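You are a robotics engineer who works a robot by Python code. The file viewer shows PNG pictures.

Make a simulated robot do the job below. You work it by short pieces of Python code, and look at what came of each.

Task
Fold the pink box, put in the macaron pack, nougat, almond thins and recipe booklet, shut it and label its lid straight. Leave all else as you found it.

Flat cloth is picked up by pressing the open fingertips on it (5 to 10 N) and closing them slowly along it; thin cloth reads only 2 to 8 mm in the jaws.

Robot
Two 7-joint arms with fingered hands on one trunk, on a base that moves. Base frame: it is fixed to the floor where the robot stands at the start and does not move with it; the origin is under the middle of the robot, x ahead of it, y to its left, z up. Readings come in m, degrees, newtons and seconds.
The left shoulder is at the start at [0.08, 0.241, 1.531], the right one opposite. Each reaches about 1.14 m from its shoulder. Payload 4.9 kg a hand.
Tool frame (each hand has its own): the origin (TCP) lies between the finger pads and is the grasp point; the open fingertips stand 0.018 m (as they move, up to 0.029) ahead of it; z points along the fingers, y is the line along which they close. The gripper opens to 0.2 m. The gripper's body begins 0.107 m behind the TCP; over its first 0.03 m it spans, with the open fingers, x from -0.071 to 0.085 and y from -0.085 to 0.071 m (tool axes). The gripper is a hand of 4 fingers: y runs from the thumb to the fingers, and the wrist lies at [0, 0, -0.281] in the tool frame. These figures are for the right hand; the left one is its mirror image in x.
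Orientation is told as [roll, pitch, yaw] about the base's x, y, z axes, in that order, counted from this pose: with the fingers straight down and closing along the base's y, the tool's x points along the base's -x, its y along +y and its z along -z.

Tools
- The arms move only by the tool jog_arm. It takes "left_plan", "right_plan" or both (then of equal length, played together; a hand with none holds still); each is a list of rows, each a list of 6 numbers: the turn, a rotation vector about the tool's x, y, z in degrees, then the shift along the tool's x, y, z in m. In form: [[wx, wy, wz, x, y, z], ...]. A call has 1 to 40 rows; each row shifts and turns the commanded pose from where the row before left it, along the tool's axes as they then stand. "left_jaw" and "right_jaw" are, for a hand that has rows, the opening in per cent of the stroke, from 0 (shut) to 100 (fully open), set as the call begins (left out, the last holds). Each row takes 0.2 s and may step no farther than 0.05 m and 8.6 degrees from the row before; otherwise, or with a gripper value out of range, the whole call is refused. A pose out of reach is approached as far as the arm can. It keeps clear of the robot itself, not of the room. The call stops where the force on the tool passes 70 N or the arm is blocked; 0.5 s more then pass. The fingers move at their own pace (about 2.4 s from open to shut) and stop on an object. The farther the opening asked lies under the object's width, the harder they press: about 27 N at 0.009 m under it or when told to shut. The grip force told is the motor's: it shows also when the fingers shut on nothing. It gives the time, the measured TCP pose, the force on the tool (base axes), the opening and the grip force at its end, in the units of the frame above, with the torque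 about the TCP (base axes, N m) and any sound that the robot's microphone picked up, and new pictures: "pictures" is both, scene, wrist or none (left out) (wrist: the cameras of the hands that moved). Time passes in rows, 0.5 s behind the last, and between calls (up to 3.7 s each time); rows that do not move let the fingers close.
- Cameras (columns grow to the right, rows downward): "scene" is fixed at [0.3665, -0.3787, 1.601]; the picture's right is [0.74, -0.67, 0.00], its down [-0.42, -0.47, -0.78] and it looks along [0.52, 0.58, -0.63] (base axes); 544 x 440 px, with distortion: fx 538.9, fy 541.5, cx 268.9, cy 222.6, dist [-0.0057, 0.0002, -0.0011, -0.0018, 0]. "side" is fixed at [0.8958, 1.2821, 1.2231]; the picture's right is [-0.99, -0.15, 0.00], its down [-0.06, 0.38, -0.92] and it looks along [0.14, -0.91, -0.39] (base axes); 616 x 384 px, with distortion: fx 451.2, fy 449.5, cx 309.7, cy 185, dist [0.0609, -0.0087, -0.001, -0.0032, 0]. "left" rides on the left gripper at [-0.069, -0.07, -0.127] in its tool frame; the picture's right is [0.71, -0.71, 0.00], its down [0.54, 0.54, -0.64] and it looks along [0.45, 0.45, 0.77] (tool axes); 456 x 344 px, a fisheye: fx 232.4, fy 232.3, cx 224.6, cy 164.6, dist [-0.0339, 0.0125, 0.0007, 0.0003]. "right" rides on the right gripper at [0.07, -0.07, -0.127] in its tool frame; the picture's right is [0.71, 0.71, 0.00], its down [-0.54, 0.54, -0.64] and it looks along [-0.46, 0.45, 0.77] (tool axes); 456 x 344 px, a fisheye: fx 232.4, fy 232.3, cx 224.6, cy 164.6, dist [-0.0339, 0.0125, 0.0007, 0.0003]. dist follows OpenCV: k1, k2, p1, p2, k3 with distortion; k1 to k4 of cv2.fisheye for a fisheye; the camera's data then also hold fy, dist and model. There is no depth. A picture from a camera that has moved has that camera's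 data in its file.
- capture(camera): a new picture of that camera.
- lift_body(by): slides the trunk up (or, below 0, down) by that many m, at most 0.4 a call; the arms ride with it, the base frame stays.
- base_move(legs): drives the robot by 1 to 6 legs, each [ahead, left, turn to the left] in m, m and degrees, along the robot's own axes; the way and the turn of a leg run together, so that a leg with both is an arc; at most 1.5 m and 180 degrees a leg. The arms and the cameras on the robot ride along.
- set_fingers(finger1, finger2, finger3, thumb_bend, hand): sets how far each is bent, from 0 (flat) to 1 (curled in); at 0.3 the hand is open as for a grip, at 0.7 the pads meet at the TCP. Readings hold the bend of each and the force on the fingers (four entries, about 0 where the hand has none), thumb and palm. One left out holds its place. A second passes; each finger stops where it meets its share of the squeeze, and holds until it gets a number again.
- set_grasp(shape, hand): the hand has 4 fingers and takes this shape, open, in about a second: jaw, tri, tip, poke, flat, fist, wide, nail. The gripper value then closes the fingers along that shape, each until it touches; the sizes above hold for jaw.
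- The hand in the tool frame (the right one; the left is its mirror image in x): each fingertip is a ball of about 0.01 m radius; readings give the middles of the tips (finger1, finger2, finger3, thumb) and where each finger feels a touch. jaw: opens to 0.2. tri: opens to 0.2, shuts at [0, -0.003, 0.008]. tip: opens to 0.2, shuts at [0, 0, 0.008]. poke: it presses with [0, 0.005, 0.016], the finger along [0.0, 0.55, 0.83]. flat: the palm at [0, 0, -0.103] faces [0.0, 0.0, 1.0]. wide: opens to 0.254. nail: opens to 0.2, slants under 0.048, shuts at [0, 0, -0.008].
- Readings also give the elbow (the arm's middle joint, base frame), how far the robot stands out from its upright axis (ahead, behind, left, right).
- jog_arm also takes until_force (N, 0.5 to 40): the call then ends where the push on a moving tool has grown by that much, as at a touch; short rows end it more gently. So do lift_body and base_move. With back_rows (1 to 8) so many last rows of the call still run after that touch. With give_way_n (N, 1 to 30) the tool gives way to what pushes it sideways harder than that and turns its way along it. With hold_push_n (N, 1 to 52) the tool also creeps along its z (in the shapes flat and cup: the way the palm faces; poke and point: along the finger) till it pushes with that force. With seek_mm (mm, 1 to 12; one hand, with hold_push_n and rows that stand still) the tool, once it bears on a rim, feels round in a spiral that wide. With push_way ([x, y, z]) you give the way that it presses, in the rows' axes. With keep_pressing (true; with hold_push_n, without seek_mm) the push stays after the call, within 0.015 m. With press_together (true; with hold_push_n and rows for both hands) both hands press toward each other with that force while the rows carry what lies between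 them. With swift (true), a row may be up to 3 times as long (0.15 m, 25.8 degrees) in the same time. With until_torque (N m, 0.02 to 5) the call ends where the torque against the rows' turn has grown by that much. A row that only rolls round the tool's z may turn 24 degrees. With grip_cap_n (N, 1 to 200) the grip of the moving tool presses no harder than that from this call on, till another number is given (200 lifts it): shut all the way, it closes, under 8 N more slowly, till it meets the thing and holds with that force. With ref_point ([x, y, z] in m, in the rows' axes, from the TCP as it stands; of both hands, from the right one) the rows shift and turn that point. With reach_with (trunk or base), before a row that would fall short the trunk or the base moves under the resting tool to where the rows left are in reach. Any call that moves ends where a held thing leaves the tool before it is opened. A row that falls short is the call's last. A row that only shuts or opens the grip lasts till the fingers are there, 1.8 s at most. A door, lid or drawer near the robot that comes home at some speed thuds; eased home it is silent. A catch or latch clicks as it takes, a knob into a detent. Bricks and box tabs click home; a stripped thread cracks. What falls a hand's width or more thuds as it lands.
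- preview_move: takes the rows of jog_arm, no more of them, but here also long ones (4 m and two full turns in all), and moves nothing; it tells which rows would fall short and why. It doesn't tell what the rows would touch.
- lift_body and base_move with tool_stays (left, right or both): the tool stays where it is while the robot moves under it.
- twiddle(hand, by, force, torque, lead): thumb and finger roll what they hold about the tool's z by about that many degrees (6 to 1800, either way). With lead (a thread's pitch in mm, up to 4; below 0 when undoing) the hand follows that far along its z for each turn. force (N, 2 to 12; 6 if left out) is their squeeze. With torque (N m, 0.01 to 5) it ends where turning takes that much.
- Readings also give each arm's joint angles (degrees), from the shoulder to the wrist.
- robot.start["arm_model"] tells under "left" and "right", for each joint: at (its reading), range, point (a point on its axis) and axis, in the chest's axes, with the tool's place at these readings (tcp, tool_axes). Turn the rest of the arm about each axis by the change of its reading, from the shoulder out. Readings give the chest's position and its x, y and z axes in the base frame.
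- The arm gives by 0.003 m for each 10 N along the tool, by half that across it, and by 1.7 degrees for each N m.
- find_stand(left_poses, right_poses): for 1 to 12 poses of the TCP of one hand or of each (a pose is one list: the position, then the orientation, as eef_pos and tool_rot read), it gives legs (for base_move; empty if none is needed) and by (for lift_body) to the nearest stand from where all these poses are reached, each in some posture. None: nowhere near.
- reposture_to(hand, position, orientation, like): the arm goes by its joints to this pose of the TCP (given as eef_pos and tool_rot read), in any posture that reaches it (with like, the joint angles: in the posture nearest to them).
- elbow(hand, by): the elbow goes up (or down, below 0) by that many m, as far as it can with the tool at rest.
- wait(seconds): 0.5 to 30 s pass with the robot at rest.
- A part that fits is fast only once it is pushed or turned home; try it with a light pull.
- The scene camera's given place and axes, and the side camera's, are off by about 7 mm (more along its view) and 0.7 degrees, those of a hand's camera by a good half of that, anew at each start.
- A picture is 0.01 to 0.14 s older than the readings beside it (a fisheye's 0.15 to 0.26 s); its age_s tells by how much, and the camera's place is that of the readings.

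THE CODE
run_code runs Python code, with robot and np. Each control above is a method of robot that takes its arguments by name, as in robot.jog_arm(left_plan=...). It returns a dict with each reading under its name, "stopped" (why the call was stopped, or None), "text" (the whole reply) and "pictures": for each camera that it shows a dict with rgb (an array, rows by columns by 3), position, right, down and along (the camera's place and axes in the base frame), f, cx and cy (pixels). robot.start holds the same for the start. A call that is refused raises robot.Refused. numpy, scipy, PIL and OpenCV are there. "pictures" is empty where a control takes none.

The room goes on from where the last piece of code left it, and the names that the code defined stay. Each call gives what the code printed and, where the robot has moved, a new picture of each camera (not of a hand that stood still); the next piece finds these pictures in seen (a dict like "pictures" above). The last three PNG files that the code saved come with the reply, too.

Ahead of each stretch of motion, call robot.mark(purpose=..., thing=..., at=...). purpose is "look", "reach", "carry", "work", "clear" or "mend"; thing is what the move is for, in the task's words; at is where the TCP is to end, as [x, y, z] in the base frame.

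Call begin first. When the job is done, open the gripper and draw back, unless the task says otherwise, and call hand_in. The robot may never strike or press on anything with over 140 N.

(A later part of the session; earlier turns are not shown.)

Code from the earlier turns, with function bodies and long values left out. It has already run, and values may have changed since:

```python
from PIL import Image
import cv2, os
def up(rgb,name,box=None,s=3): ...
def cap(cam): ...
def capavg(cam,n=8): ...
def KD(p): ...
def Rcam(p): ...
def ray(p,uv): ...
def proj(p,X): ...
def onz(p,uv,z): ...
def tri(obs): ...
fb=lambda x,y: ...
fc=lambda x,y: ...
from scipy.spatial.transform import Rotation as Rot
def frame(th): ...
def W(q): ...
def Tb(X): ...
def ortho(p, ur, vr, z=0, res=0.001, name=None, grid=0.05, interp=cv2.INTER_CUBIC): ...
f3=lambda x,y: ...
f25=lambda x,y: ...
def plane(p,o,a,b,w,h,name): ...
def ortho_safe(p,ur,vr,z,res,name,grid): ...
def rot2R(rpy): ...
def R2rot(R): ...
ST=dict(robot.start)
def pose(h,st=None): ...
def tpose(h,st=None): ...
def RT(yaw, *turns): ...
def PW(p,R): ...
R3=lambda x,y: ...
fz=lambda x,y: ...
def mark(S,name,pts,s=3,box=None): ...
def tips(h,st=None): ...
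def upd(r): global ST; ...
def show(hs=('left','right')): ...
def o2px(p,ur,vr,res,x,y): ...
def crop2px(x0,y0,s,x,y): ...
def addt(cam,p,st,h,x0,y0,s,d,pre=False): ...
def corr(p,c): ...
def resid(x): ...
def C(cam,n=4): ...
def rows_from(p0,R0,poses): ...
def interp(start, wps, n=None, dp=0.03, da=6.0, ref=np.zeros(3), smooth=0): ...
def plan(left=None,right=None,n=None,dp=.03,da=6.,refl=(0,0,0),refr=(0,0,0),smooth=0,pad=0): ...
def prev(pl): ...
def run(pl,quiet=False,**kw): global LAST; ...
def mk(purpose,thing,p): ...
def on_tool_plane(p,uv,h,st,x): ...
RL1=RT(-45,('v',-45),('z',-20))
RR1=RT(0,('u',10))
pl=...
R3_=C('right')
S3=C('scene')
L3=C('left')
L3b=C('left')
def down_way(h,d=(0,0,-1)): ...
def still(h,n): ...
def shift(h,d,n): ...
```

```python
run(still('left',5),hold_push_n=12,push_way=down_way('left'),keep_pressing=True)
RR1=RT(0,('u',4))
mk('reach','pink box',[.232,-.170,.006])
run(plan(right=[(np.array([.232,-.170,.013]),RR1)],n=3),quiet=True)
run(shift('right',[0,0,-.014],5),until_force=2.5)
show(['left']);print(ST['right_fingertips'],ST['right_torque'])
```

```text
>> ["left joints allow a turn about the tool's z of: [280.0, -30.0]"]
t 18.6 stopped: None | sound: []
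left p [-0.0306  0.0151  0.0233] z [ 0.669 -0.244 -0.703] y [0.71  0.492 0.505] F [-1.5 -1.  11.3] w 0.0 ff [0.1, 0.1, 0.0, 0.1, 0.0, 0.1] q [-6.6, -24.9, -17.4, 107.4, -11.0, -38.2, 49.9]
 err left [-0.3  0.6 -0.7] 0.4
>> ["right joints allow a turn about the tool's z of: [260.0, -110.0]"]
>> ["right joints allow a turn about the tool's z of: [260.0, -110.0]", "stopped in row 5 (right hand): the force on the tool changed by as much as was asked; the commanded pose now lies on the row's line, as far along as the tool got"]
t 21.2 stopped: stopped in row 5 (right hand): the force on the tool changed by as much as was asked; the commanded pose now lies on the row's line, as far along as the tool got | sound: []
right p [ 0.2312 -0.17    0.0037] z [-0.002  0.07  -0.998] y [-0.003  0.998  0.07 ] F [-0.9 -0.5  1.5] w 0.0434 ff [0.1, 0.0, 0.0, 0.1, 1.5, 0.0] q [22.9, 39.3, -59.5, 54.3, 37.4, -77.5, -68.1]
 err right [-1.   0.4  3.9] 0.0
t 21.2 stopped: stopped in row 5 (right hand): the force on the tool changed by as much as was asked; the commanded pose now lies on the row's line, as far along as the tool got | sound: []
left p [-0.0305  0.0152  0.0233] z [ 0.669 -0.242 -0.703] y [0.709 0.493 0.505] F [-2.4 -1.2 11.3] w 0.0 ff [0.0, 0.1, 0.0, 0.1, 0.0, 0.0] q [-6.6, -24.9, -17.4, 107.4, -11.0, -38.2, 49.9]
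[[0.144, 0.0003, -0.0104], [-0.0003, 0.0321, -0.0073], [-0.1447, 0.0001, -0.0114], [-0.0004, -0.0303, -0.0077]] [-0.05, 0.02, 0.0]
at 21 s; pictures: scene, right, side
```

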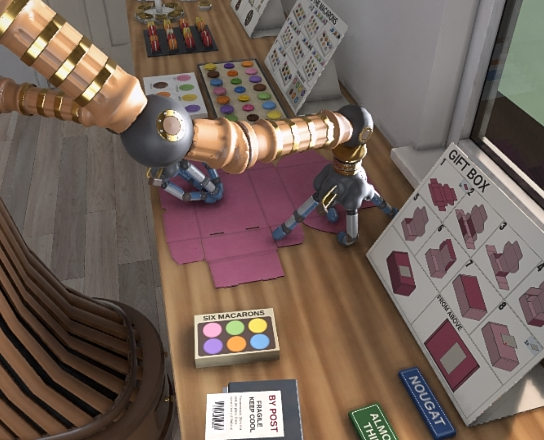

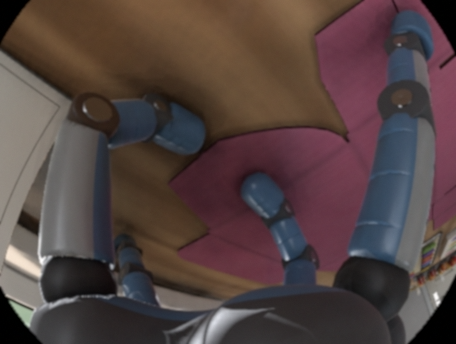

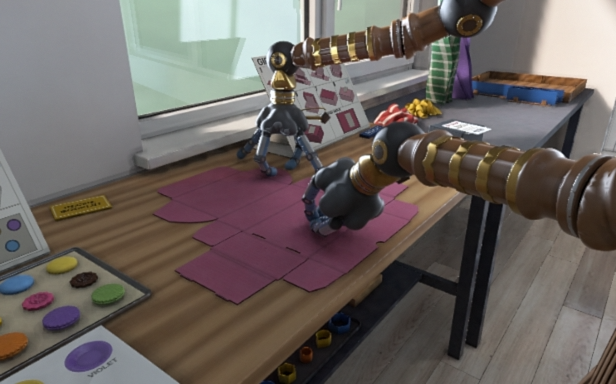

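```python
mk('work','pink box',[.232,-.152,.004])
run(shift('right',[0,.018,0],7),hold_push_n=3,push_way=down_way('right'))
print(ST['right_fingertips'],ST['right_torque'])
R4=C('right');S4=C('scene');L4=C('left')
up(R4['rgb'],'a.png',(100,60,380,280),5);up(L4['rgb'],'b.png',(0,0,170,130),8);ortho(S4,(-.2,.45),(-.32,.1),z=.002,res=.0005,name='c.png');
```

```text
>> ["right joints allow a turn about the tool's z of: [250.0, -110.0]"]
t 23.1 stopped: None | sound: []
right p [ 0.2325 -0.1535  0.0055] z [-0.002  0.066 -0.998] y [-0.002  0.998  0.066] F [ 0.7 -5.8  3.7] w 0.0463 ff [0.0, 0.1, 0.0, 0.1, 6.9, 0.0] q [20.9, 39.6, -59.2, 53.7, 37.3, -77.2, -66.7]
 err right [ 1.3 -1.5  1.8] 0.2
[[0.144, 0.0003, -0.0104], [-0.0003, 0.0321, -0.0073], [-0.1447, 0.0001, -0.0114], [-0.0002, -0.0325, -0.0066]] [-0.11, 0.06, 0.02]
at 23 s; pictures: scene, right, side, a.png, b.png, c.png
```

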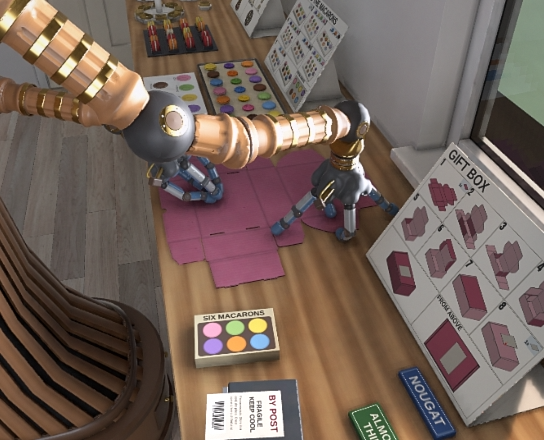

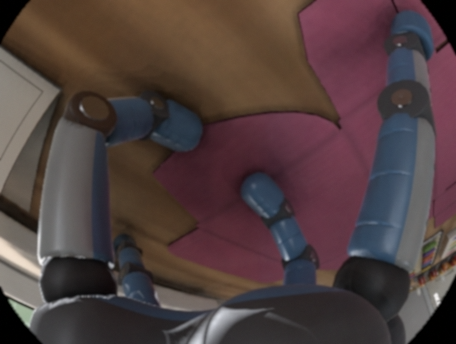

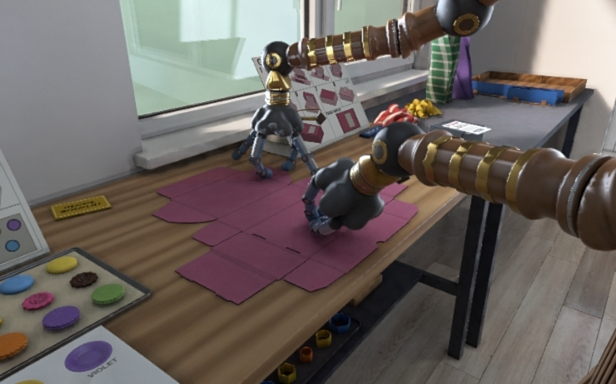

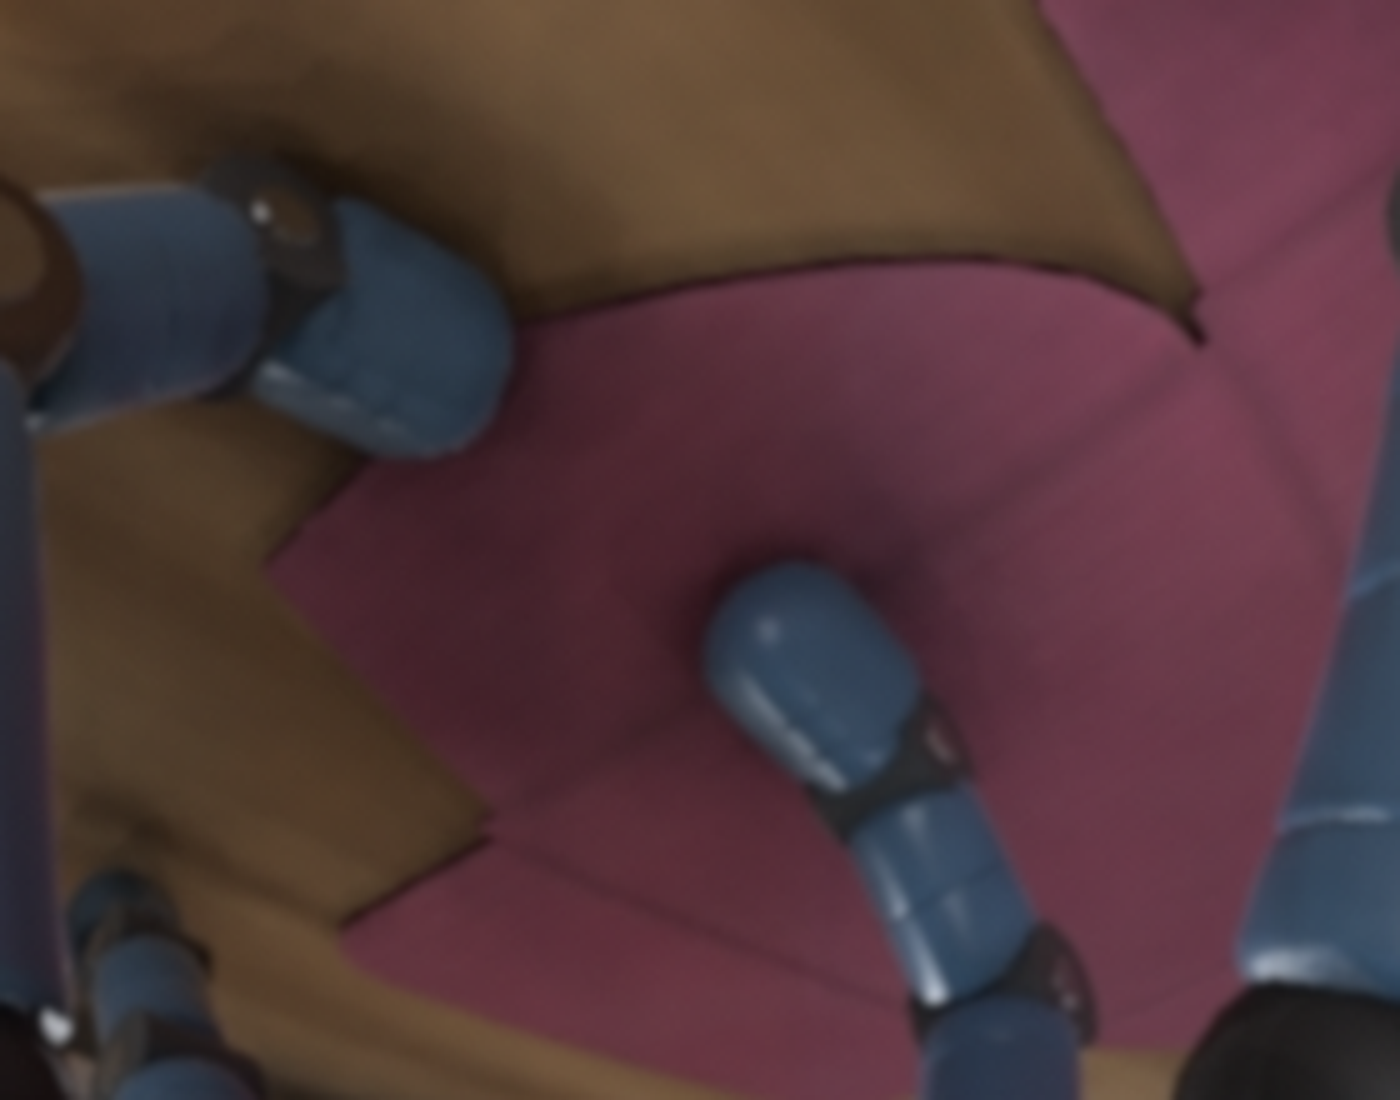

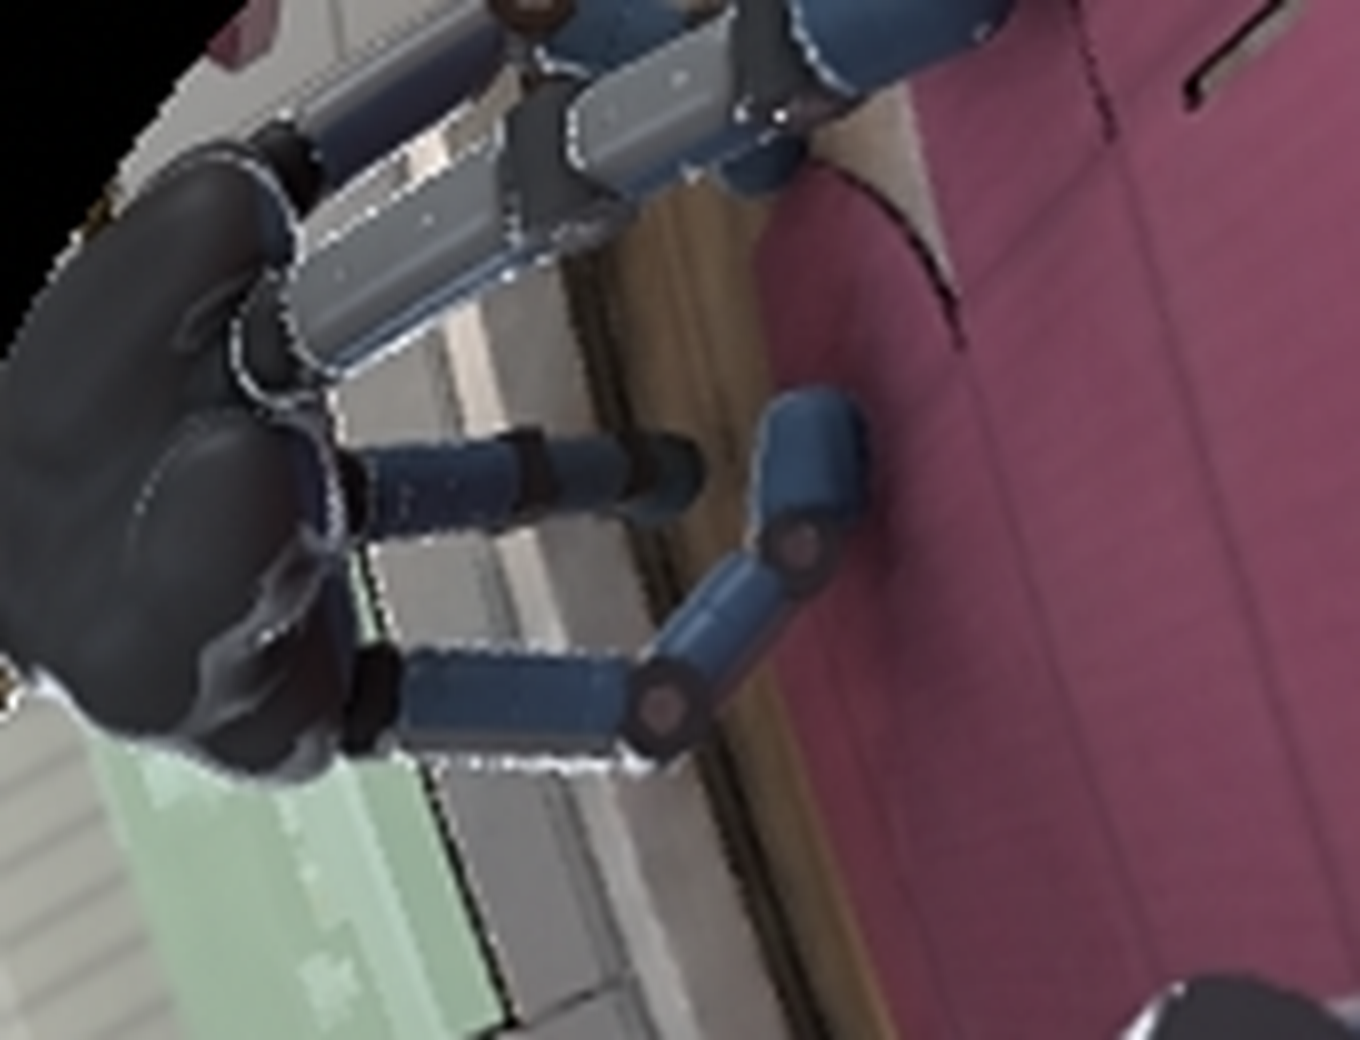

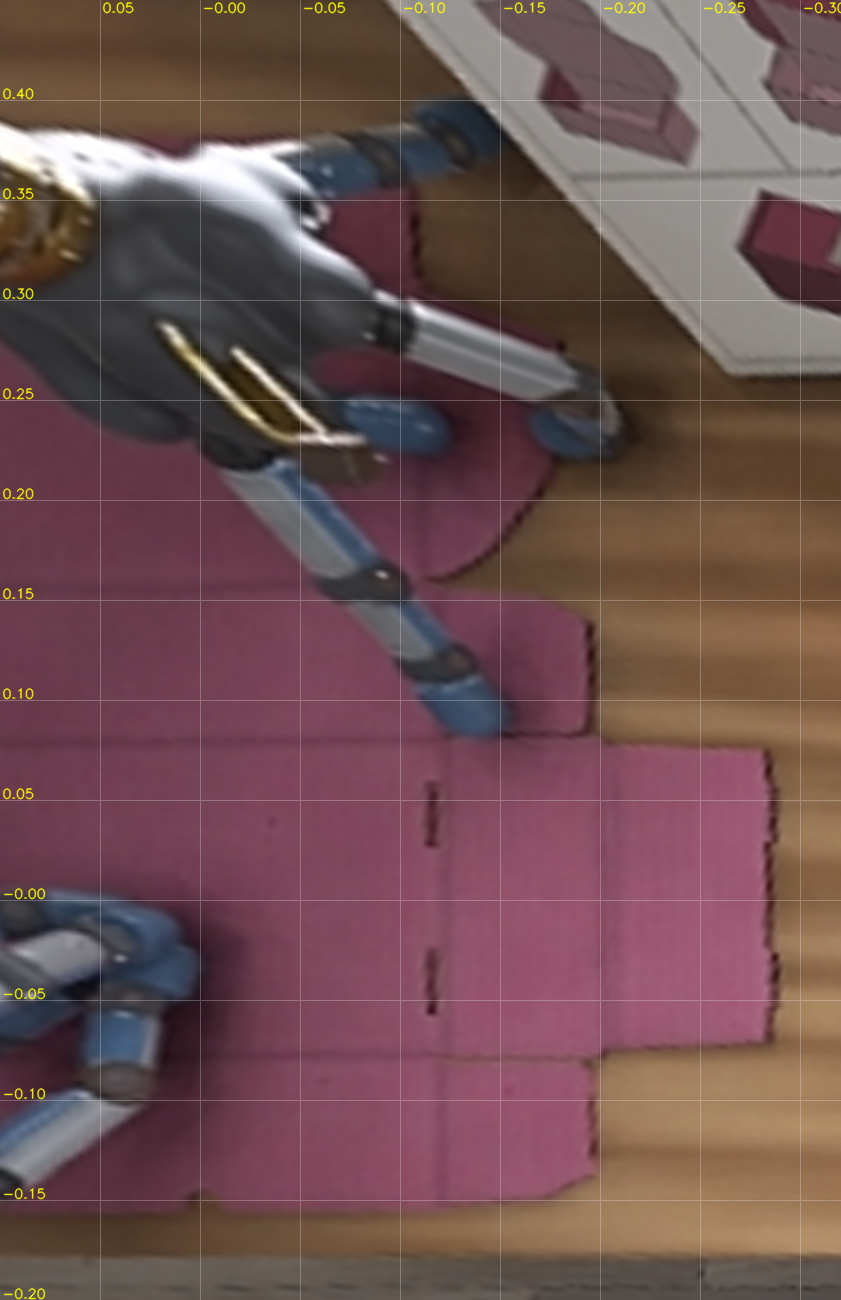

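```python
mk('work','pink box',[.232,-.152,.014])
run(shift('right',[0,.0015,.009],5))
print(ST['right_fingertips'],ST['right_torque'])
R5=C('right');S5=C('scene');L5=C('left')
up(R5['rgb'],'a.png',(100,60,380,280),5);up(L5['rgb'],'b.png',(0,0,170,130),8);ortho(S5,(-.2,.45),(-.32,.1),z=.002,res=.0005,name='c.png');
```

```text
>> ["right joints allow a turn about the tool's z of: [250.0, -110.0]"]
t 24.4 stopped: None | sound: []
right p [ 0.2311 -0.1511  0.0117] z [-0.     0.071 -0.997] y [-0.002  0.997  0.071] F [ 1.3 -2.9 -0.5] w 0.0425 ff [0.0, 0.0, 0.0, 0.0, 2.4, 0.0] q [21.6, 39.3, -59.1, 55.5, 37.2, -78.4, -66.4]
 err right [-1.4  0.9 -2.8] 0.3
[[0.144, 0.0003, -0.0104], [-0.0003, 0.0321, -0.0073], [-0.1447, 0.0001, -0.0114], [0.0003, -0.0315, -0.0076]] [0.04, 0.03, 0.02]
at 24 s; pictures: scene, right, side, a.png, b.png, c.png
```

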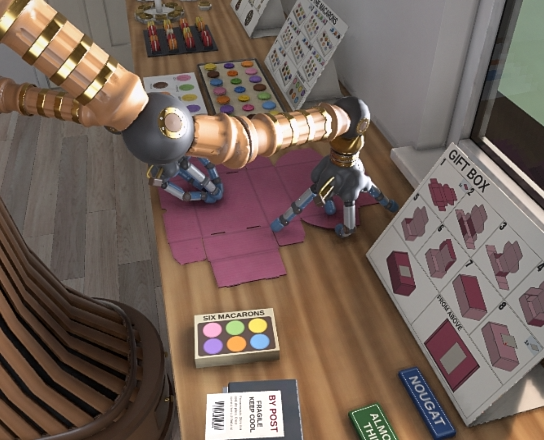

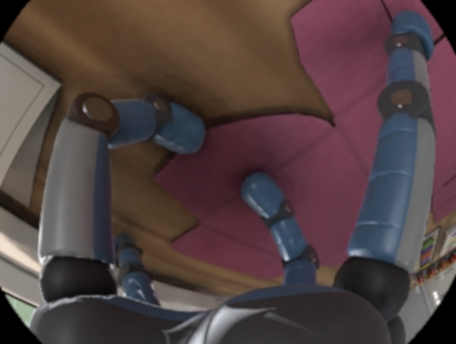

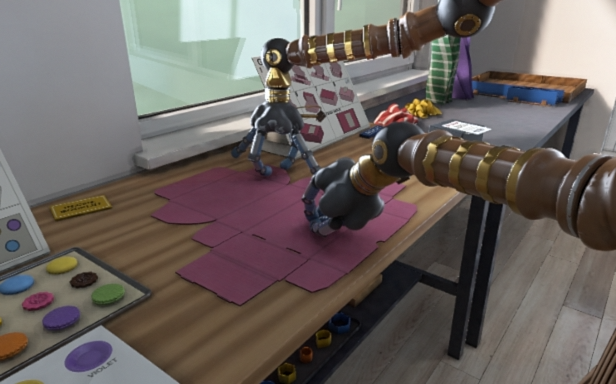

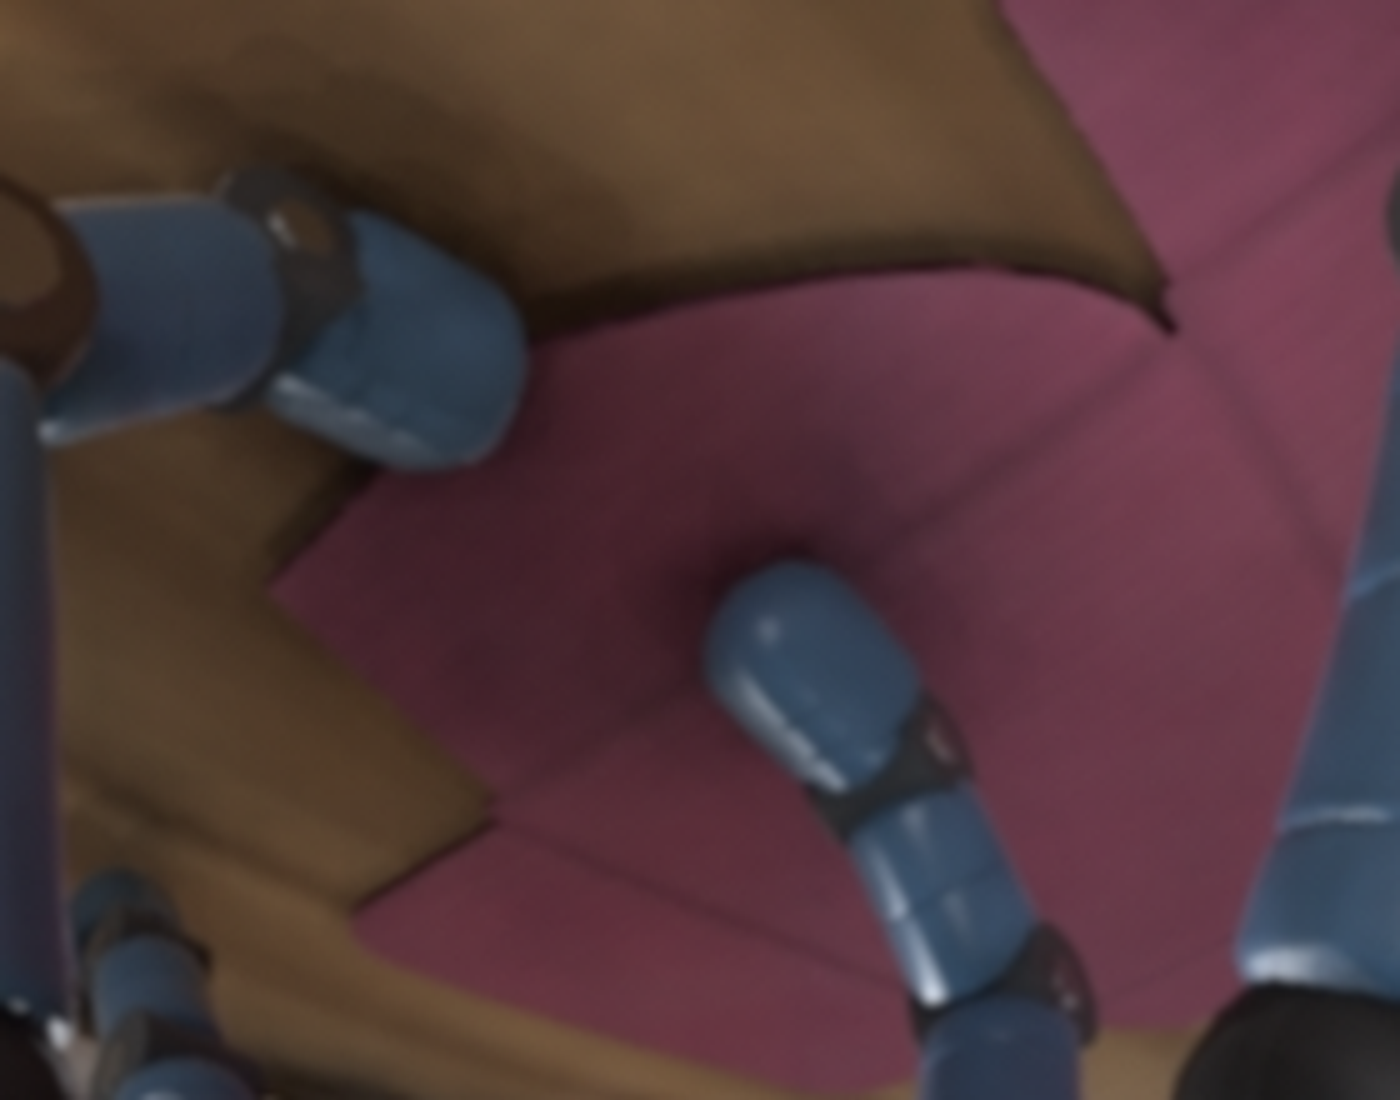

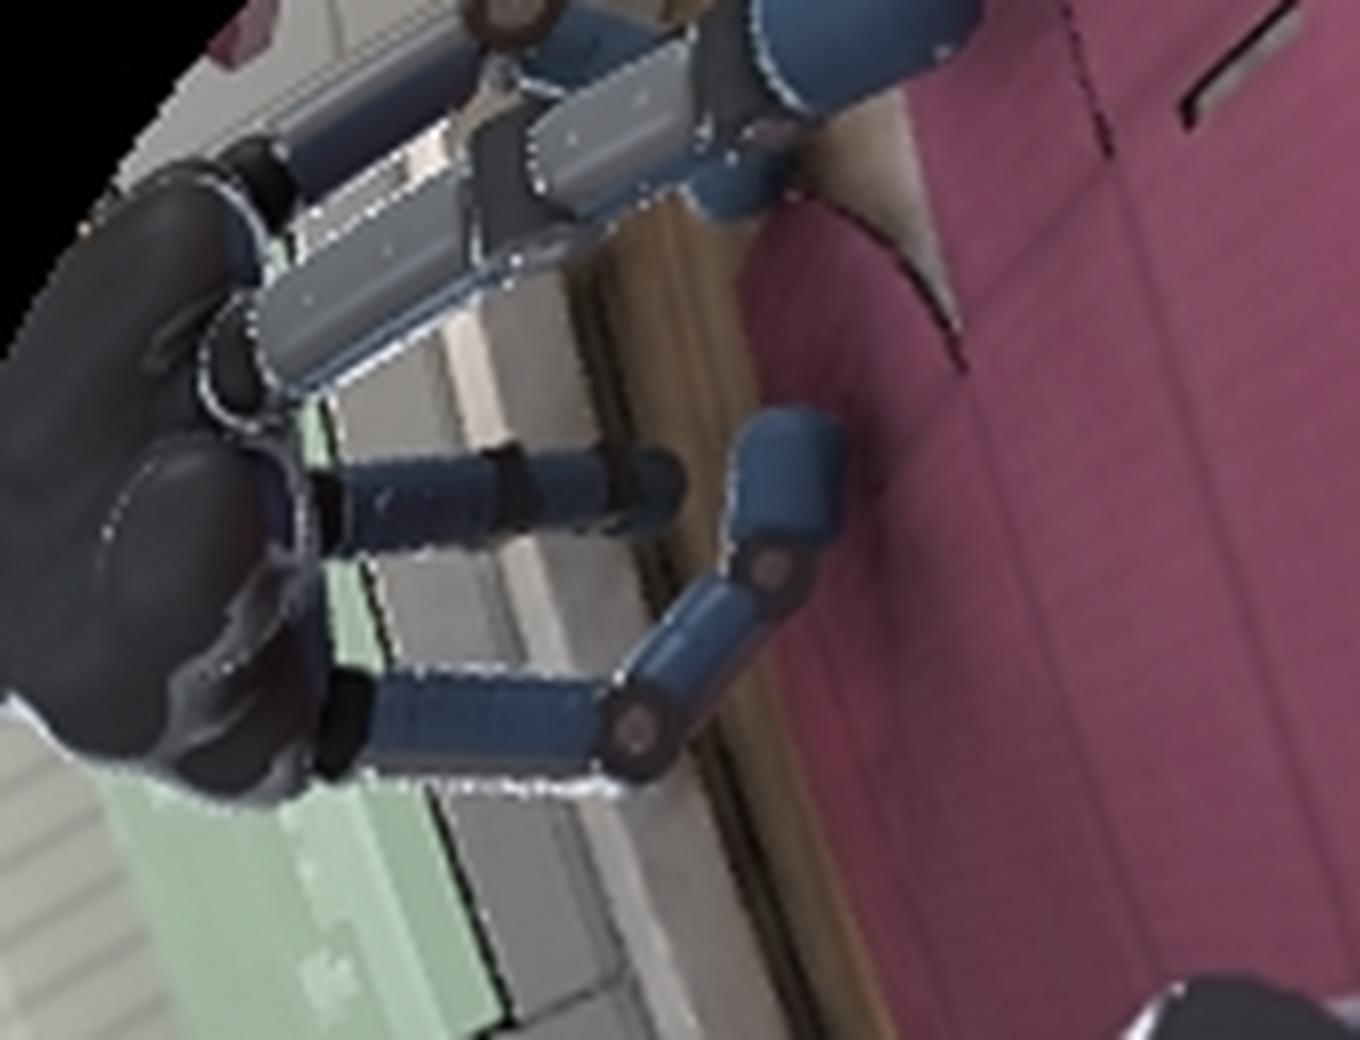

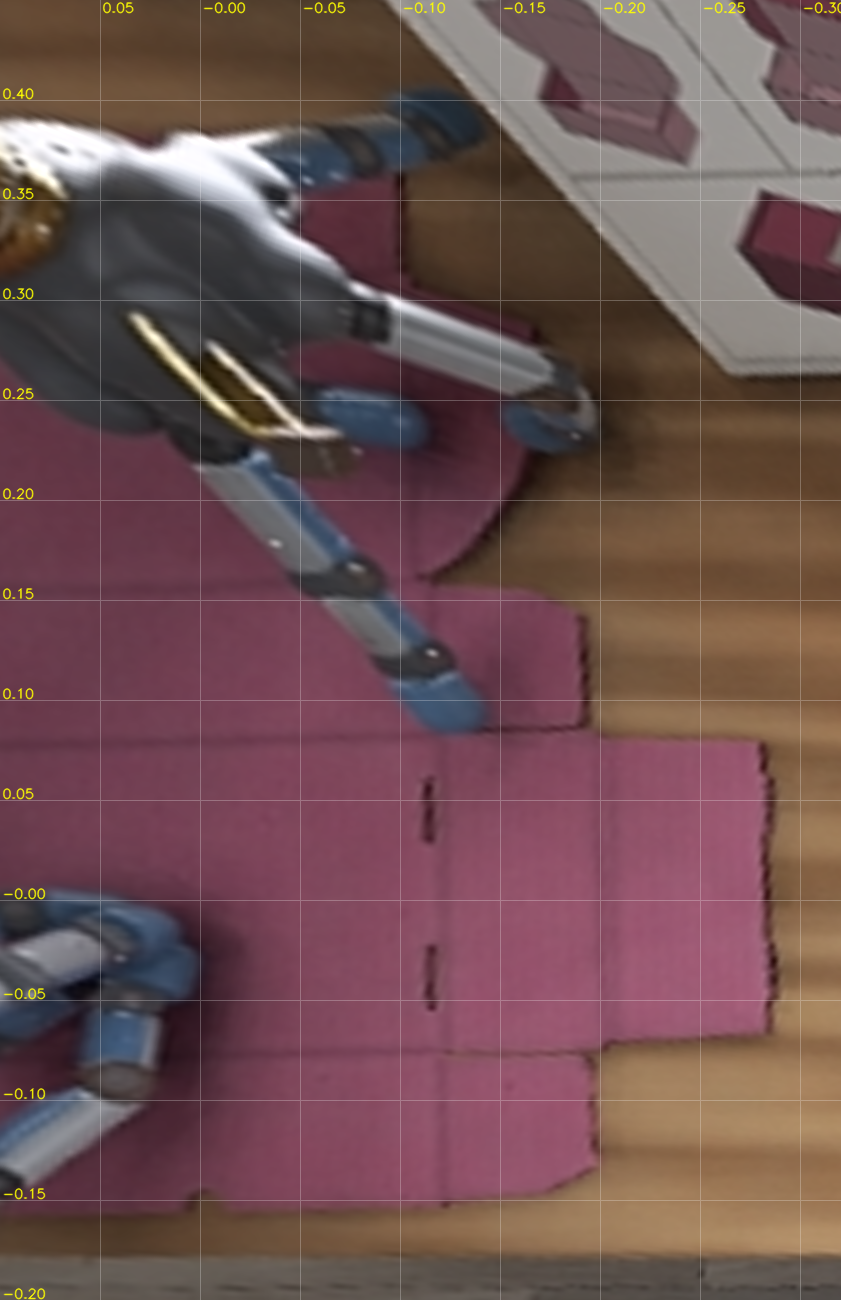

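```python
def mir(P): return [(u,-v) for u,v in P]
def rect(u0,u1,v0,v1): return [(u0,v0),(u1,v0),(u1,v1),(u0,v1)]
earB=[(.0815,.12),(.0815,.195),(.138,.195),(.150,.172),(.155,.12)]; earF=[(-u,v) for u,v in earB]
wing=[(.159,.112),(.165,.132),(.18,.152),(.2,.168),(.225,.182),(.279,.182),(.303,.112)]
inner=[(-.076,.209),(.076,.209),(.073,.284),(-.073,.284)]
PAN={'base':(None,None,None,rect(-.0785,.0785,-.1235,.1235)),
 'front':('base',(-.0785,0),(0,1),rect(-.156,-.0785,-.12,.12)),'back':('base',(.0785,0),(0,-1),rect(.0785,.157,-.12,.12)),
 'eFL':('front',(0,.12),(1,0),earF),'eFR':('front',(0,-.12),(-1,0),mir(earF)),'eBL':('back',(0,.12),(1,0),earB),'eBR':('back',(0,-.12),(-1,0),mir(earB)),
 'lid':('back',(.157,0),(0,-1),rect(.157,.311,-.112,.112)),'wL':('lid',(0,.112),(1,0),wing),'wR':('lid',(0,-.112),(-1,0),mir(wing)),
 'tuck':('lid',(.311,0),(0,-1),[(.311,-.107),(.368,-.105),(.382,-.09),(.382,.09),(.368,.105),(.311,.107)]),
 'oL':('base',(0,.1235),(1,0),rect(-.08,.08,.1235,.201)),'tL':('oL',(0,.201),(1,0),rect(-.077,.077,.201,.209)),'iL':('tL',(0,.209),(1,0),inner),
 'oR':('base',(0,-.1235),(-1,0),rect(-.08,.08,-.201,-.1235)),'tR':('oR',(0,-.201),(-1,0),rect(-.077,.077,-.209,-.201)),'iR':('tR',(0,-.209),(-1,0),mir(inner))}
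def boxT(B):
    T={}
    for k,(par,h,ax,_) in PAN.items():
        M=np.eye(4)
        if par is None:
            M[:3,:3]=Rot.from_euler('xyz',[B.get('rx',0),B.get('ry',0),B.get('yaw',0)],degrees=True).as_matrix(); M[:3,3]=[B.get('u',0),B.get('v',0),.001+B.get('z',0)]; T[k]=M
        else:
            R=Rot.from_rotvec(np.r_[ax,0]*np.radians(B.get(k,0))).as_matrix(); hp=np.r_[h,0]; M[:3,:3]=R; M[:3,3]=hp-R@hp; T[k]=T[par]@M
    return T
def bp(B,k,u,v,n=0): return (boxT(B)[k]@np.array([u,v,n,1.]))[:3]
def outl(B):
    T=boxT(B); return {k:(np.c_[np.array(PAN[k][3]),np.zeros(len(PAN[k][3])),np.ones(len(PAN[k][3]))]@T[k].T)[:,:3] for k in PAN}
def overlay(p,B,name,s=3,box=None,extra=(),only=None):
    im=Image.fromarray(p['rgb']); x0,y0=(box[0],box[1]) if box else (0,0)
    if box: im=im.crop(box)
    im=np.array(im.resize((int(im.width*s),int(im.height*s)),Image.LANCZOS)); ov=im.copy()
    for k,P in outl(B).items():
        if only and k not in only: continue
        Q=np.concatenate([np.linspace(P[i],P[(i+1)%len(P)],12) for i in range(len(P))]); uv=(proj(p,W(Q))-[x0,y0]+.5)*s-.5
        cv2.polylines(ov,[np.round(np.clip(uv,-3e4,3e4)*8).astype(np.int32)],True,(0,255,0),1,cv2.LINE_AA,3)
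    for X in extra:
        u,v=(proj(p,W(X))-[x0,y0]+.5)*s-.5; cv2.circle(ov,(int(u),int(v)),3,(255,0,0),-1)
    Image.fromarray(cv2.addWeighted(im,.35,ov,.65,0)).save(name)
# finger chains as (radius, z): base, PIP, DIP, tip
FING={'flat0':[(.058,-.105),(.099,-.061),(.127,-.031),(.144,-.011)],'nail':[(.058,-.105),(.075,-.055),(.0545,-.022),(.032,-.008)],
 'open':[(.058,-.105),(.093,-.056),(.106,-.017),(.111,.007)],'shut':[(.058,-.105),(.042,-.047),(.022,-.014),(.011,.008)]}
def jawf(w):
    r=w/2+.0105; t=(r-.011)/.1; a,b=np.array(FING['shut']),np.array(FING['open']); c=a+(b-a)*t; c[1,1]-=0; return c
def handsph(h,fing):
    m=1 if h=='right' else -1; S=[];N=[]
    for nm,d,f in zip(('f1','f2','f3','th'),((m,0),(0,1),(-m,0),(0,-1)),fing):
        c=np.array(FING[f] if isinstance(f,str) else f)
        for i in range(3):
            for t in np.linspace(0,1,6): q=c[i]+(c[i+1]-c[i])*t; S.append([d[0]*q[0],d[1]*q[0],q[1],.0115]);N.append(nm+str(i))
    for a in range(0,360,30):
        for r,z,rr in ((.05,-.128,.024),(.03,-.155,.026)): S.append([r*np.cos(np.radians(a)),r*np.sin(np.radians(a)),z,rr]);N.append('body')
    for z,r in ((-.185,.04),(-.22,.045),(-.281,.055)): S.append([0,0,z,r]);N.append('wrist')
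    S.append([m*.073,-.073,-.133,.018]);N.append('cam')
    return np.array(S),np.array(N)
def polyd(P2,Q):
    P2=np.array(P2); d=np.full(len(Q),9.); ins=np.array([cv2.pointPolygonTest((P2*1000).astype(np.float32),(float(a*1000),float(b*1000)),True) for a,b in Q[:,:2]])/1000
    return np.hypot(np.maximum(-ins,0),Q[:,2])
def wsph(h,fing,ps):
    S,N=handsph(h,fing); return ps[0]+S[:,:3]@ps[1].T,S[:,3],N
def clear(h,fing,ps,B,lim=.008,skip=(),other=None):
    X,r,N=wsph(h,fing,ps); T=boxT(B); out=[]
    def add(nm,d,sg=None):
        for part in dict.fromkeys(N[d<lim]):
            i=np.where(N==part)[0]; j=i[np.argmin(d[i])]; out.append('%s-%s%s %.0f'%(part,nm,'' if sg is None else ('(in)' if sg[j]>0 else '(out)'),d[j]*1000))
    for k in PAN:
        if k in skip: continue
        Q=(X-T[k][:3,3])@T[k][:3,:3]; add(k,polyd(PAN[k][3],Q)-r-.001,Q[:,2])
    add('table',np.where(X[:,0]>-.19,X[:,2]-r,1))
    for nm,v0,v1,u0 in (('sheet',-.70,-.26,.263),('sheet2',.37,.8,.29)):
        dn=-((X[:,0]-u0)*.87-X[:,2]*.493); dv=np.maximum(np.maximum(v0-X[:,1],X[:,1]-v1),0); dz=np.maximum(X[:,2]-.27,0)
        add(nm,np.sqrt(np.maximum(dn,0)**2+dv**2+dz**2)-r-.005)
    for nm,(lo,hi) in OBST.items():
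        add(nm,np.linalg.norm(np.maximum(np.maximum(np.array(lo)-X,X-np.array(hi)),0),axis=1)-r-.005)
    if other is not None:
        Y,r2,N2=wsph(*other); add('hand',(np.linalg.norm(X[:,None]-Y[None],axis=2)-r[:,None]-r2[None]).min(1)-.005)
    return out
OBST={'mac':((-.14,-.48,0),(.025,-.355,.032)),'disp':((-.14,-.71,0),(.015,-.555,.078)),'tray':((.04,.33,0),(.28,.8,.022)),'white':((-.16,.42,0),(.03,.7,.025))}
NAIL=('flat0','nail','flat0','nail'); SHUT=('shut',)*4
B=dict(yaw=1.3,u=.0,v=.0007,wR=6)
cref=np.array([0,-.0255,.0015])
def at(ref,X,R): return (np.array(X,float)-R@np.array(ref,float),R)
c0=tpose('right')[0]+tpose('right')[1]@cref; print(c0)
wp=[at(cref,c0+[.001,.002,.007],RT(0,('u',20),('z',-5))),at(cref,c0+[.002,.005,.014],RT(0,('u',36),('z',-11))),at(cref,c0+[.003,.009,.022],RT(0,('u',52),('z',-18)))]
pl=plan(right=wp,refr=cref,da=4.); print(len(pl['right']),prev(pl))
for w,a in zip(wp,(12,18,25)): print(clear('right',NAIL,w,dict(B,wR=a),other=('left',SHUT,tpose('left'))))
overlay(R5,B,'a.png',3);overlay(C('side'),B,'b.png',5,(130,120,440,320))
```

```text
[ 0.2311 -0.1764  0.0084]
13 every row is in reach
right fingertips at the last pose, as now bent (base frame): [[1.034, 0.323, 0.858], [1.148, 0.233, 0.882], [1.231, 0.113, 0.859], [1.12, 0.207, 0.832]]
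['th2-wR(in) -1']
['th2-wR(in) -2']
['th2-wR(out) -4']
at 24 s; pictures: scene, side, a.png, b.png
```

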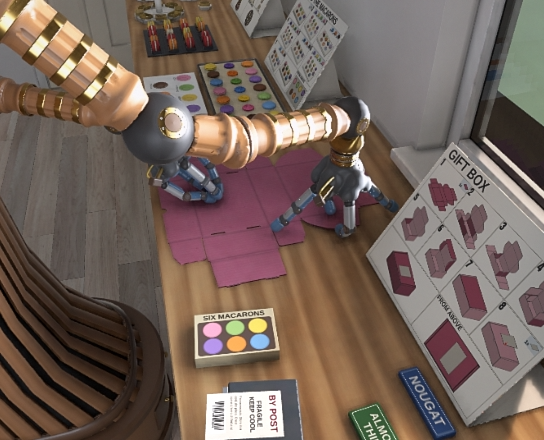

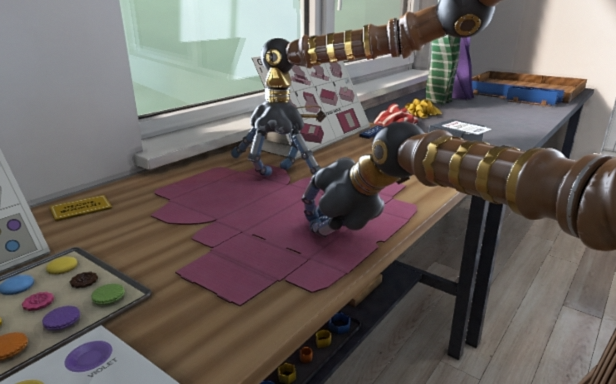

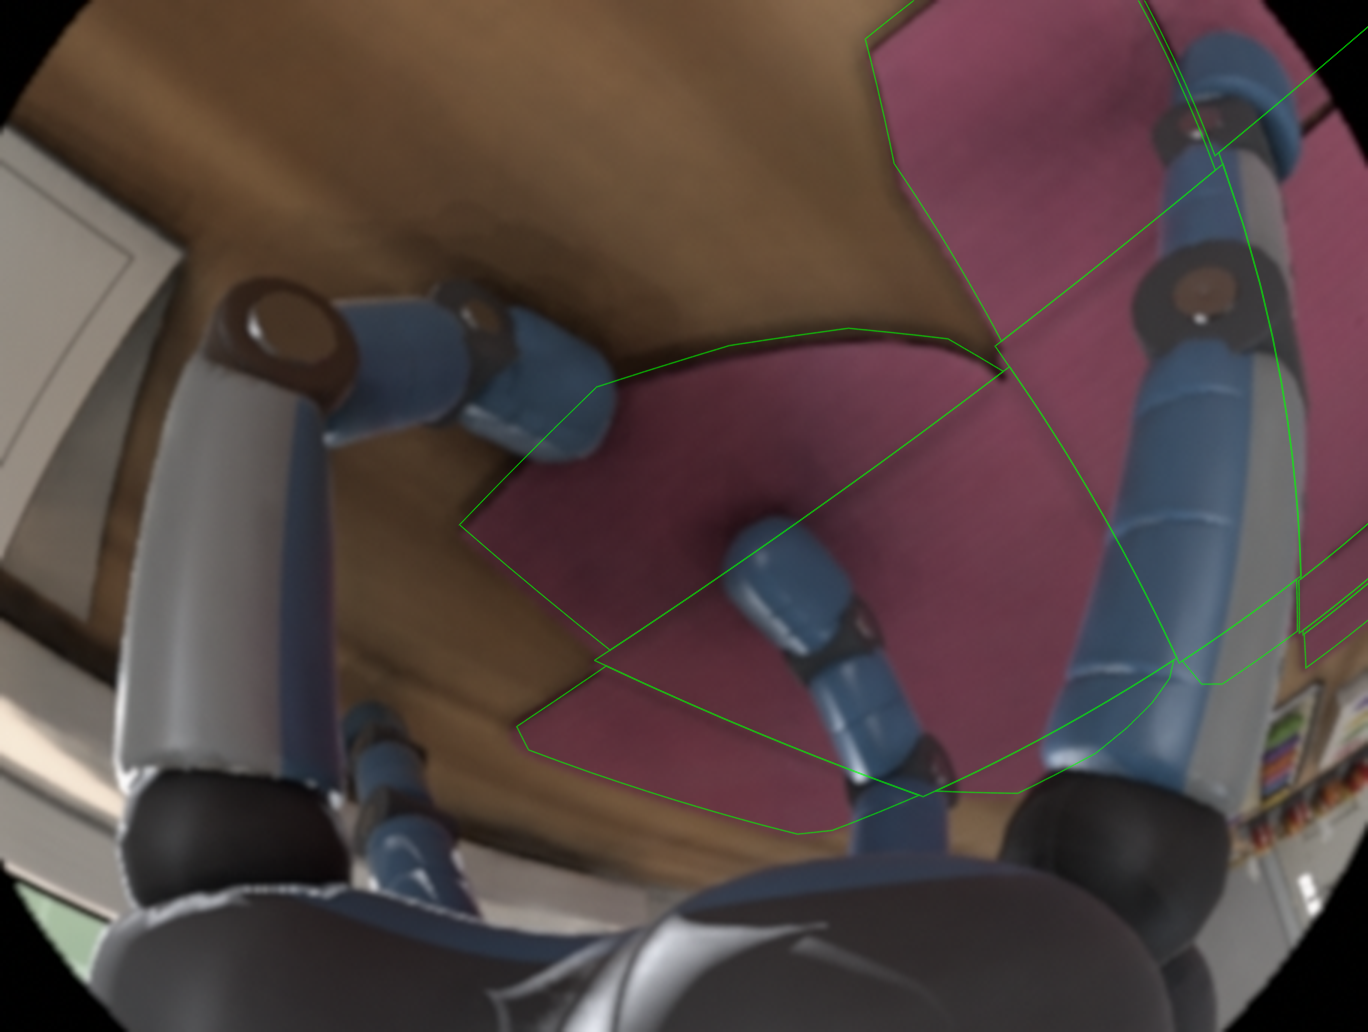

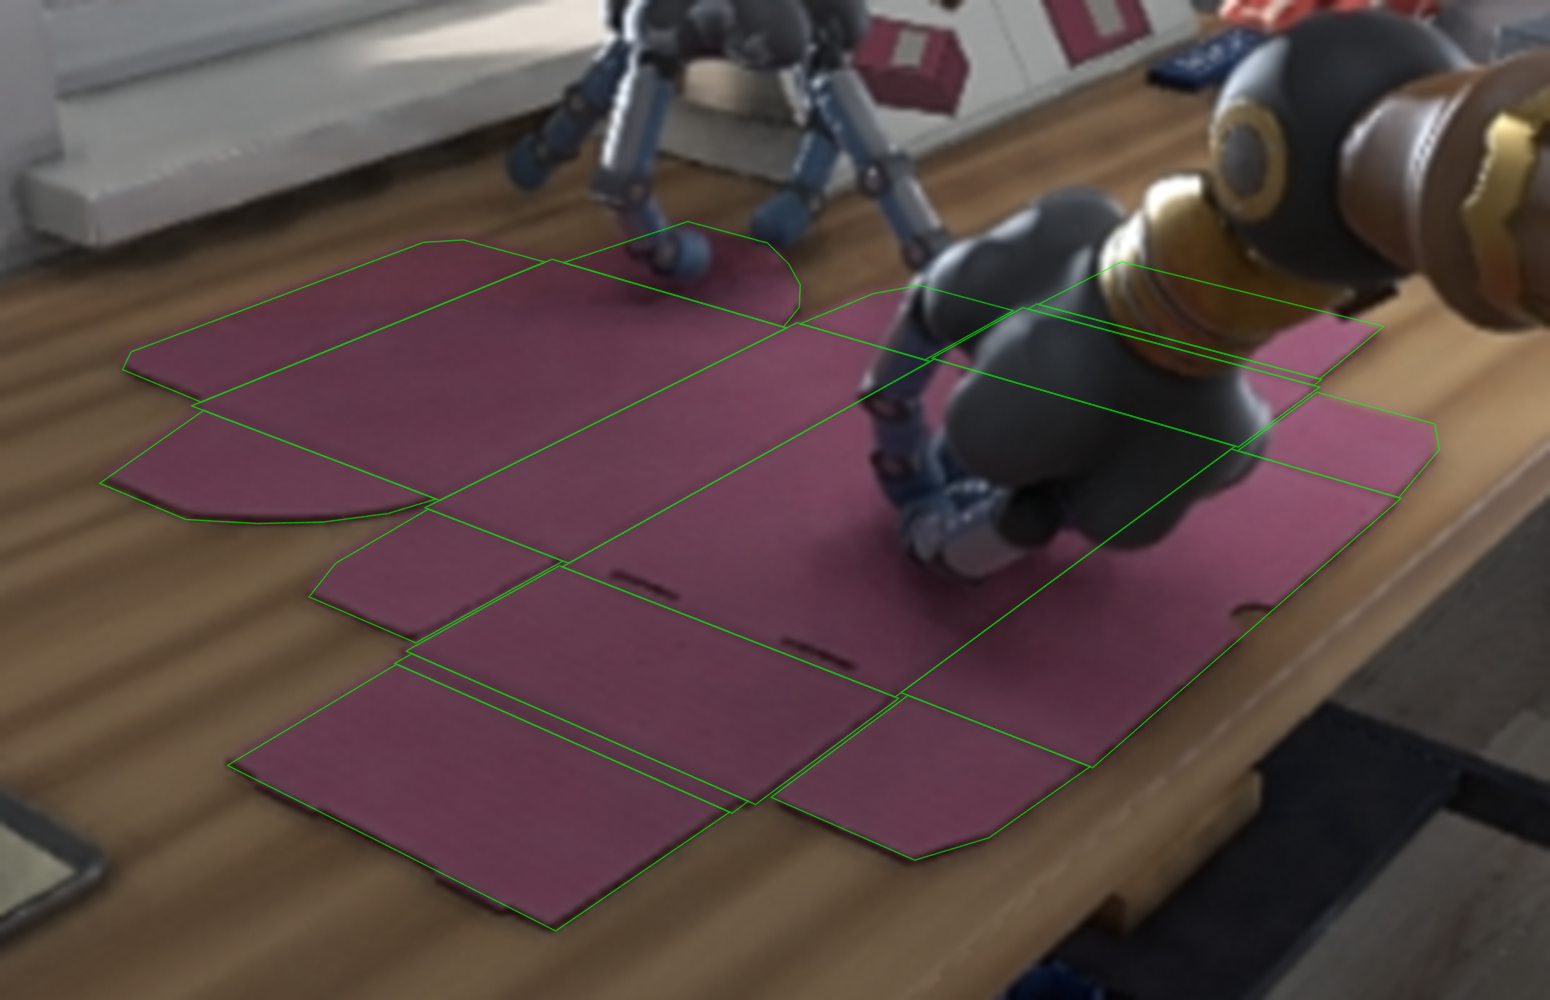

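```python
mk('work','pink box',pl['right'][-1][0])
run(pl)
print(ST['right_fingertips'],ST['right_torque'])
def views(B,sb=(150,90,430,310),db=(130,60,440,320),hand='right'):
    global Sx,Dx,Hx
    Sx,Dx,Hx=C('scene'),C('side'),C(hand)
    overlay(Sx,B,'a.png',5,sb);overlay(Dx,B,'b.png',5,db);overlay(Hx,B,'c.png',3)
B.update(wR=22);views(B)
```

```text
>> ["right joints allow a turn about the tool's z of: [260.0, -80.0]"]
t 27.3 stopped: None | sound: []
right p [ 0.2391 -0.153   0.0531] z [ 0.249  0.747 -0.617] y [0.186 0.588 0.787] F [-0.4 -1.3  0. ] w 0.0439 ff [0.0, 0.1, 0.0, 0.1, 0.0, 0.0] q [33.2, 26.9, -38.7, 56.6, 70.2, -69.3, -88.8]
 err right [0.5 0.6 1.7] 0.4
[[0.144, 0.0003, -0.0104], [-0.0003, 0.0321, -0.0073], [-0.1447, 0.0001, -0.0114], [0.0003, -0.0315, -0.0076]] [-0.01, -0.01, 0.02]
at 27 s; pictures: scene, right, side, a.png, b.png, c.png
```

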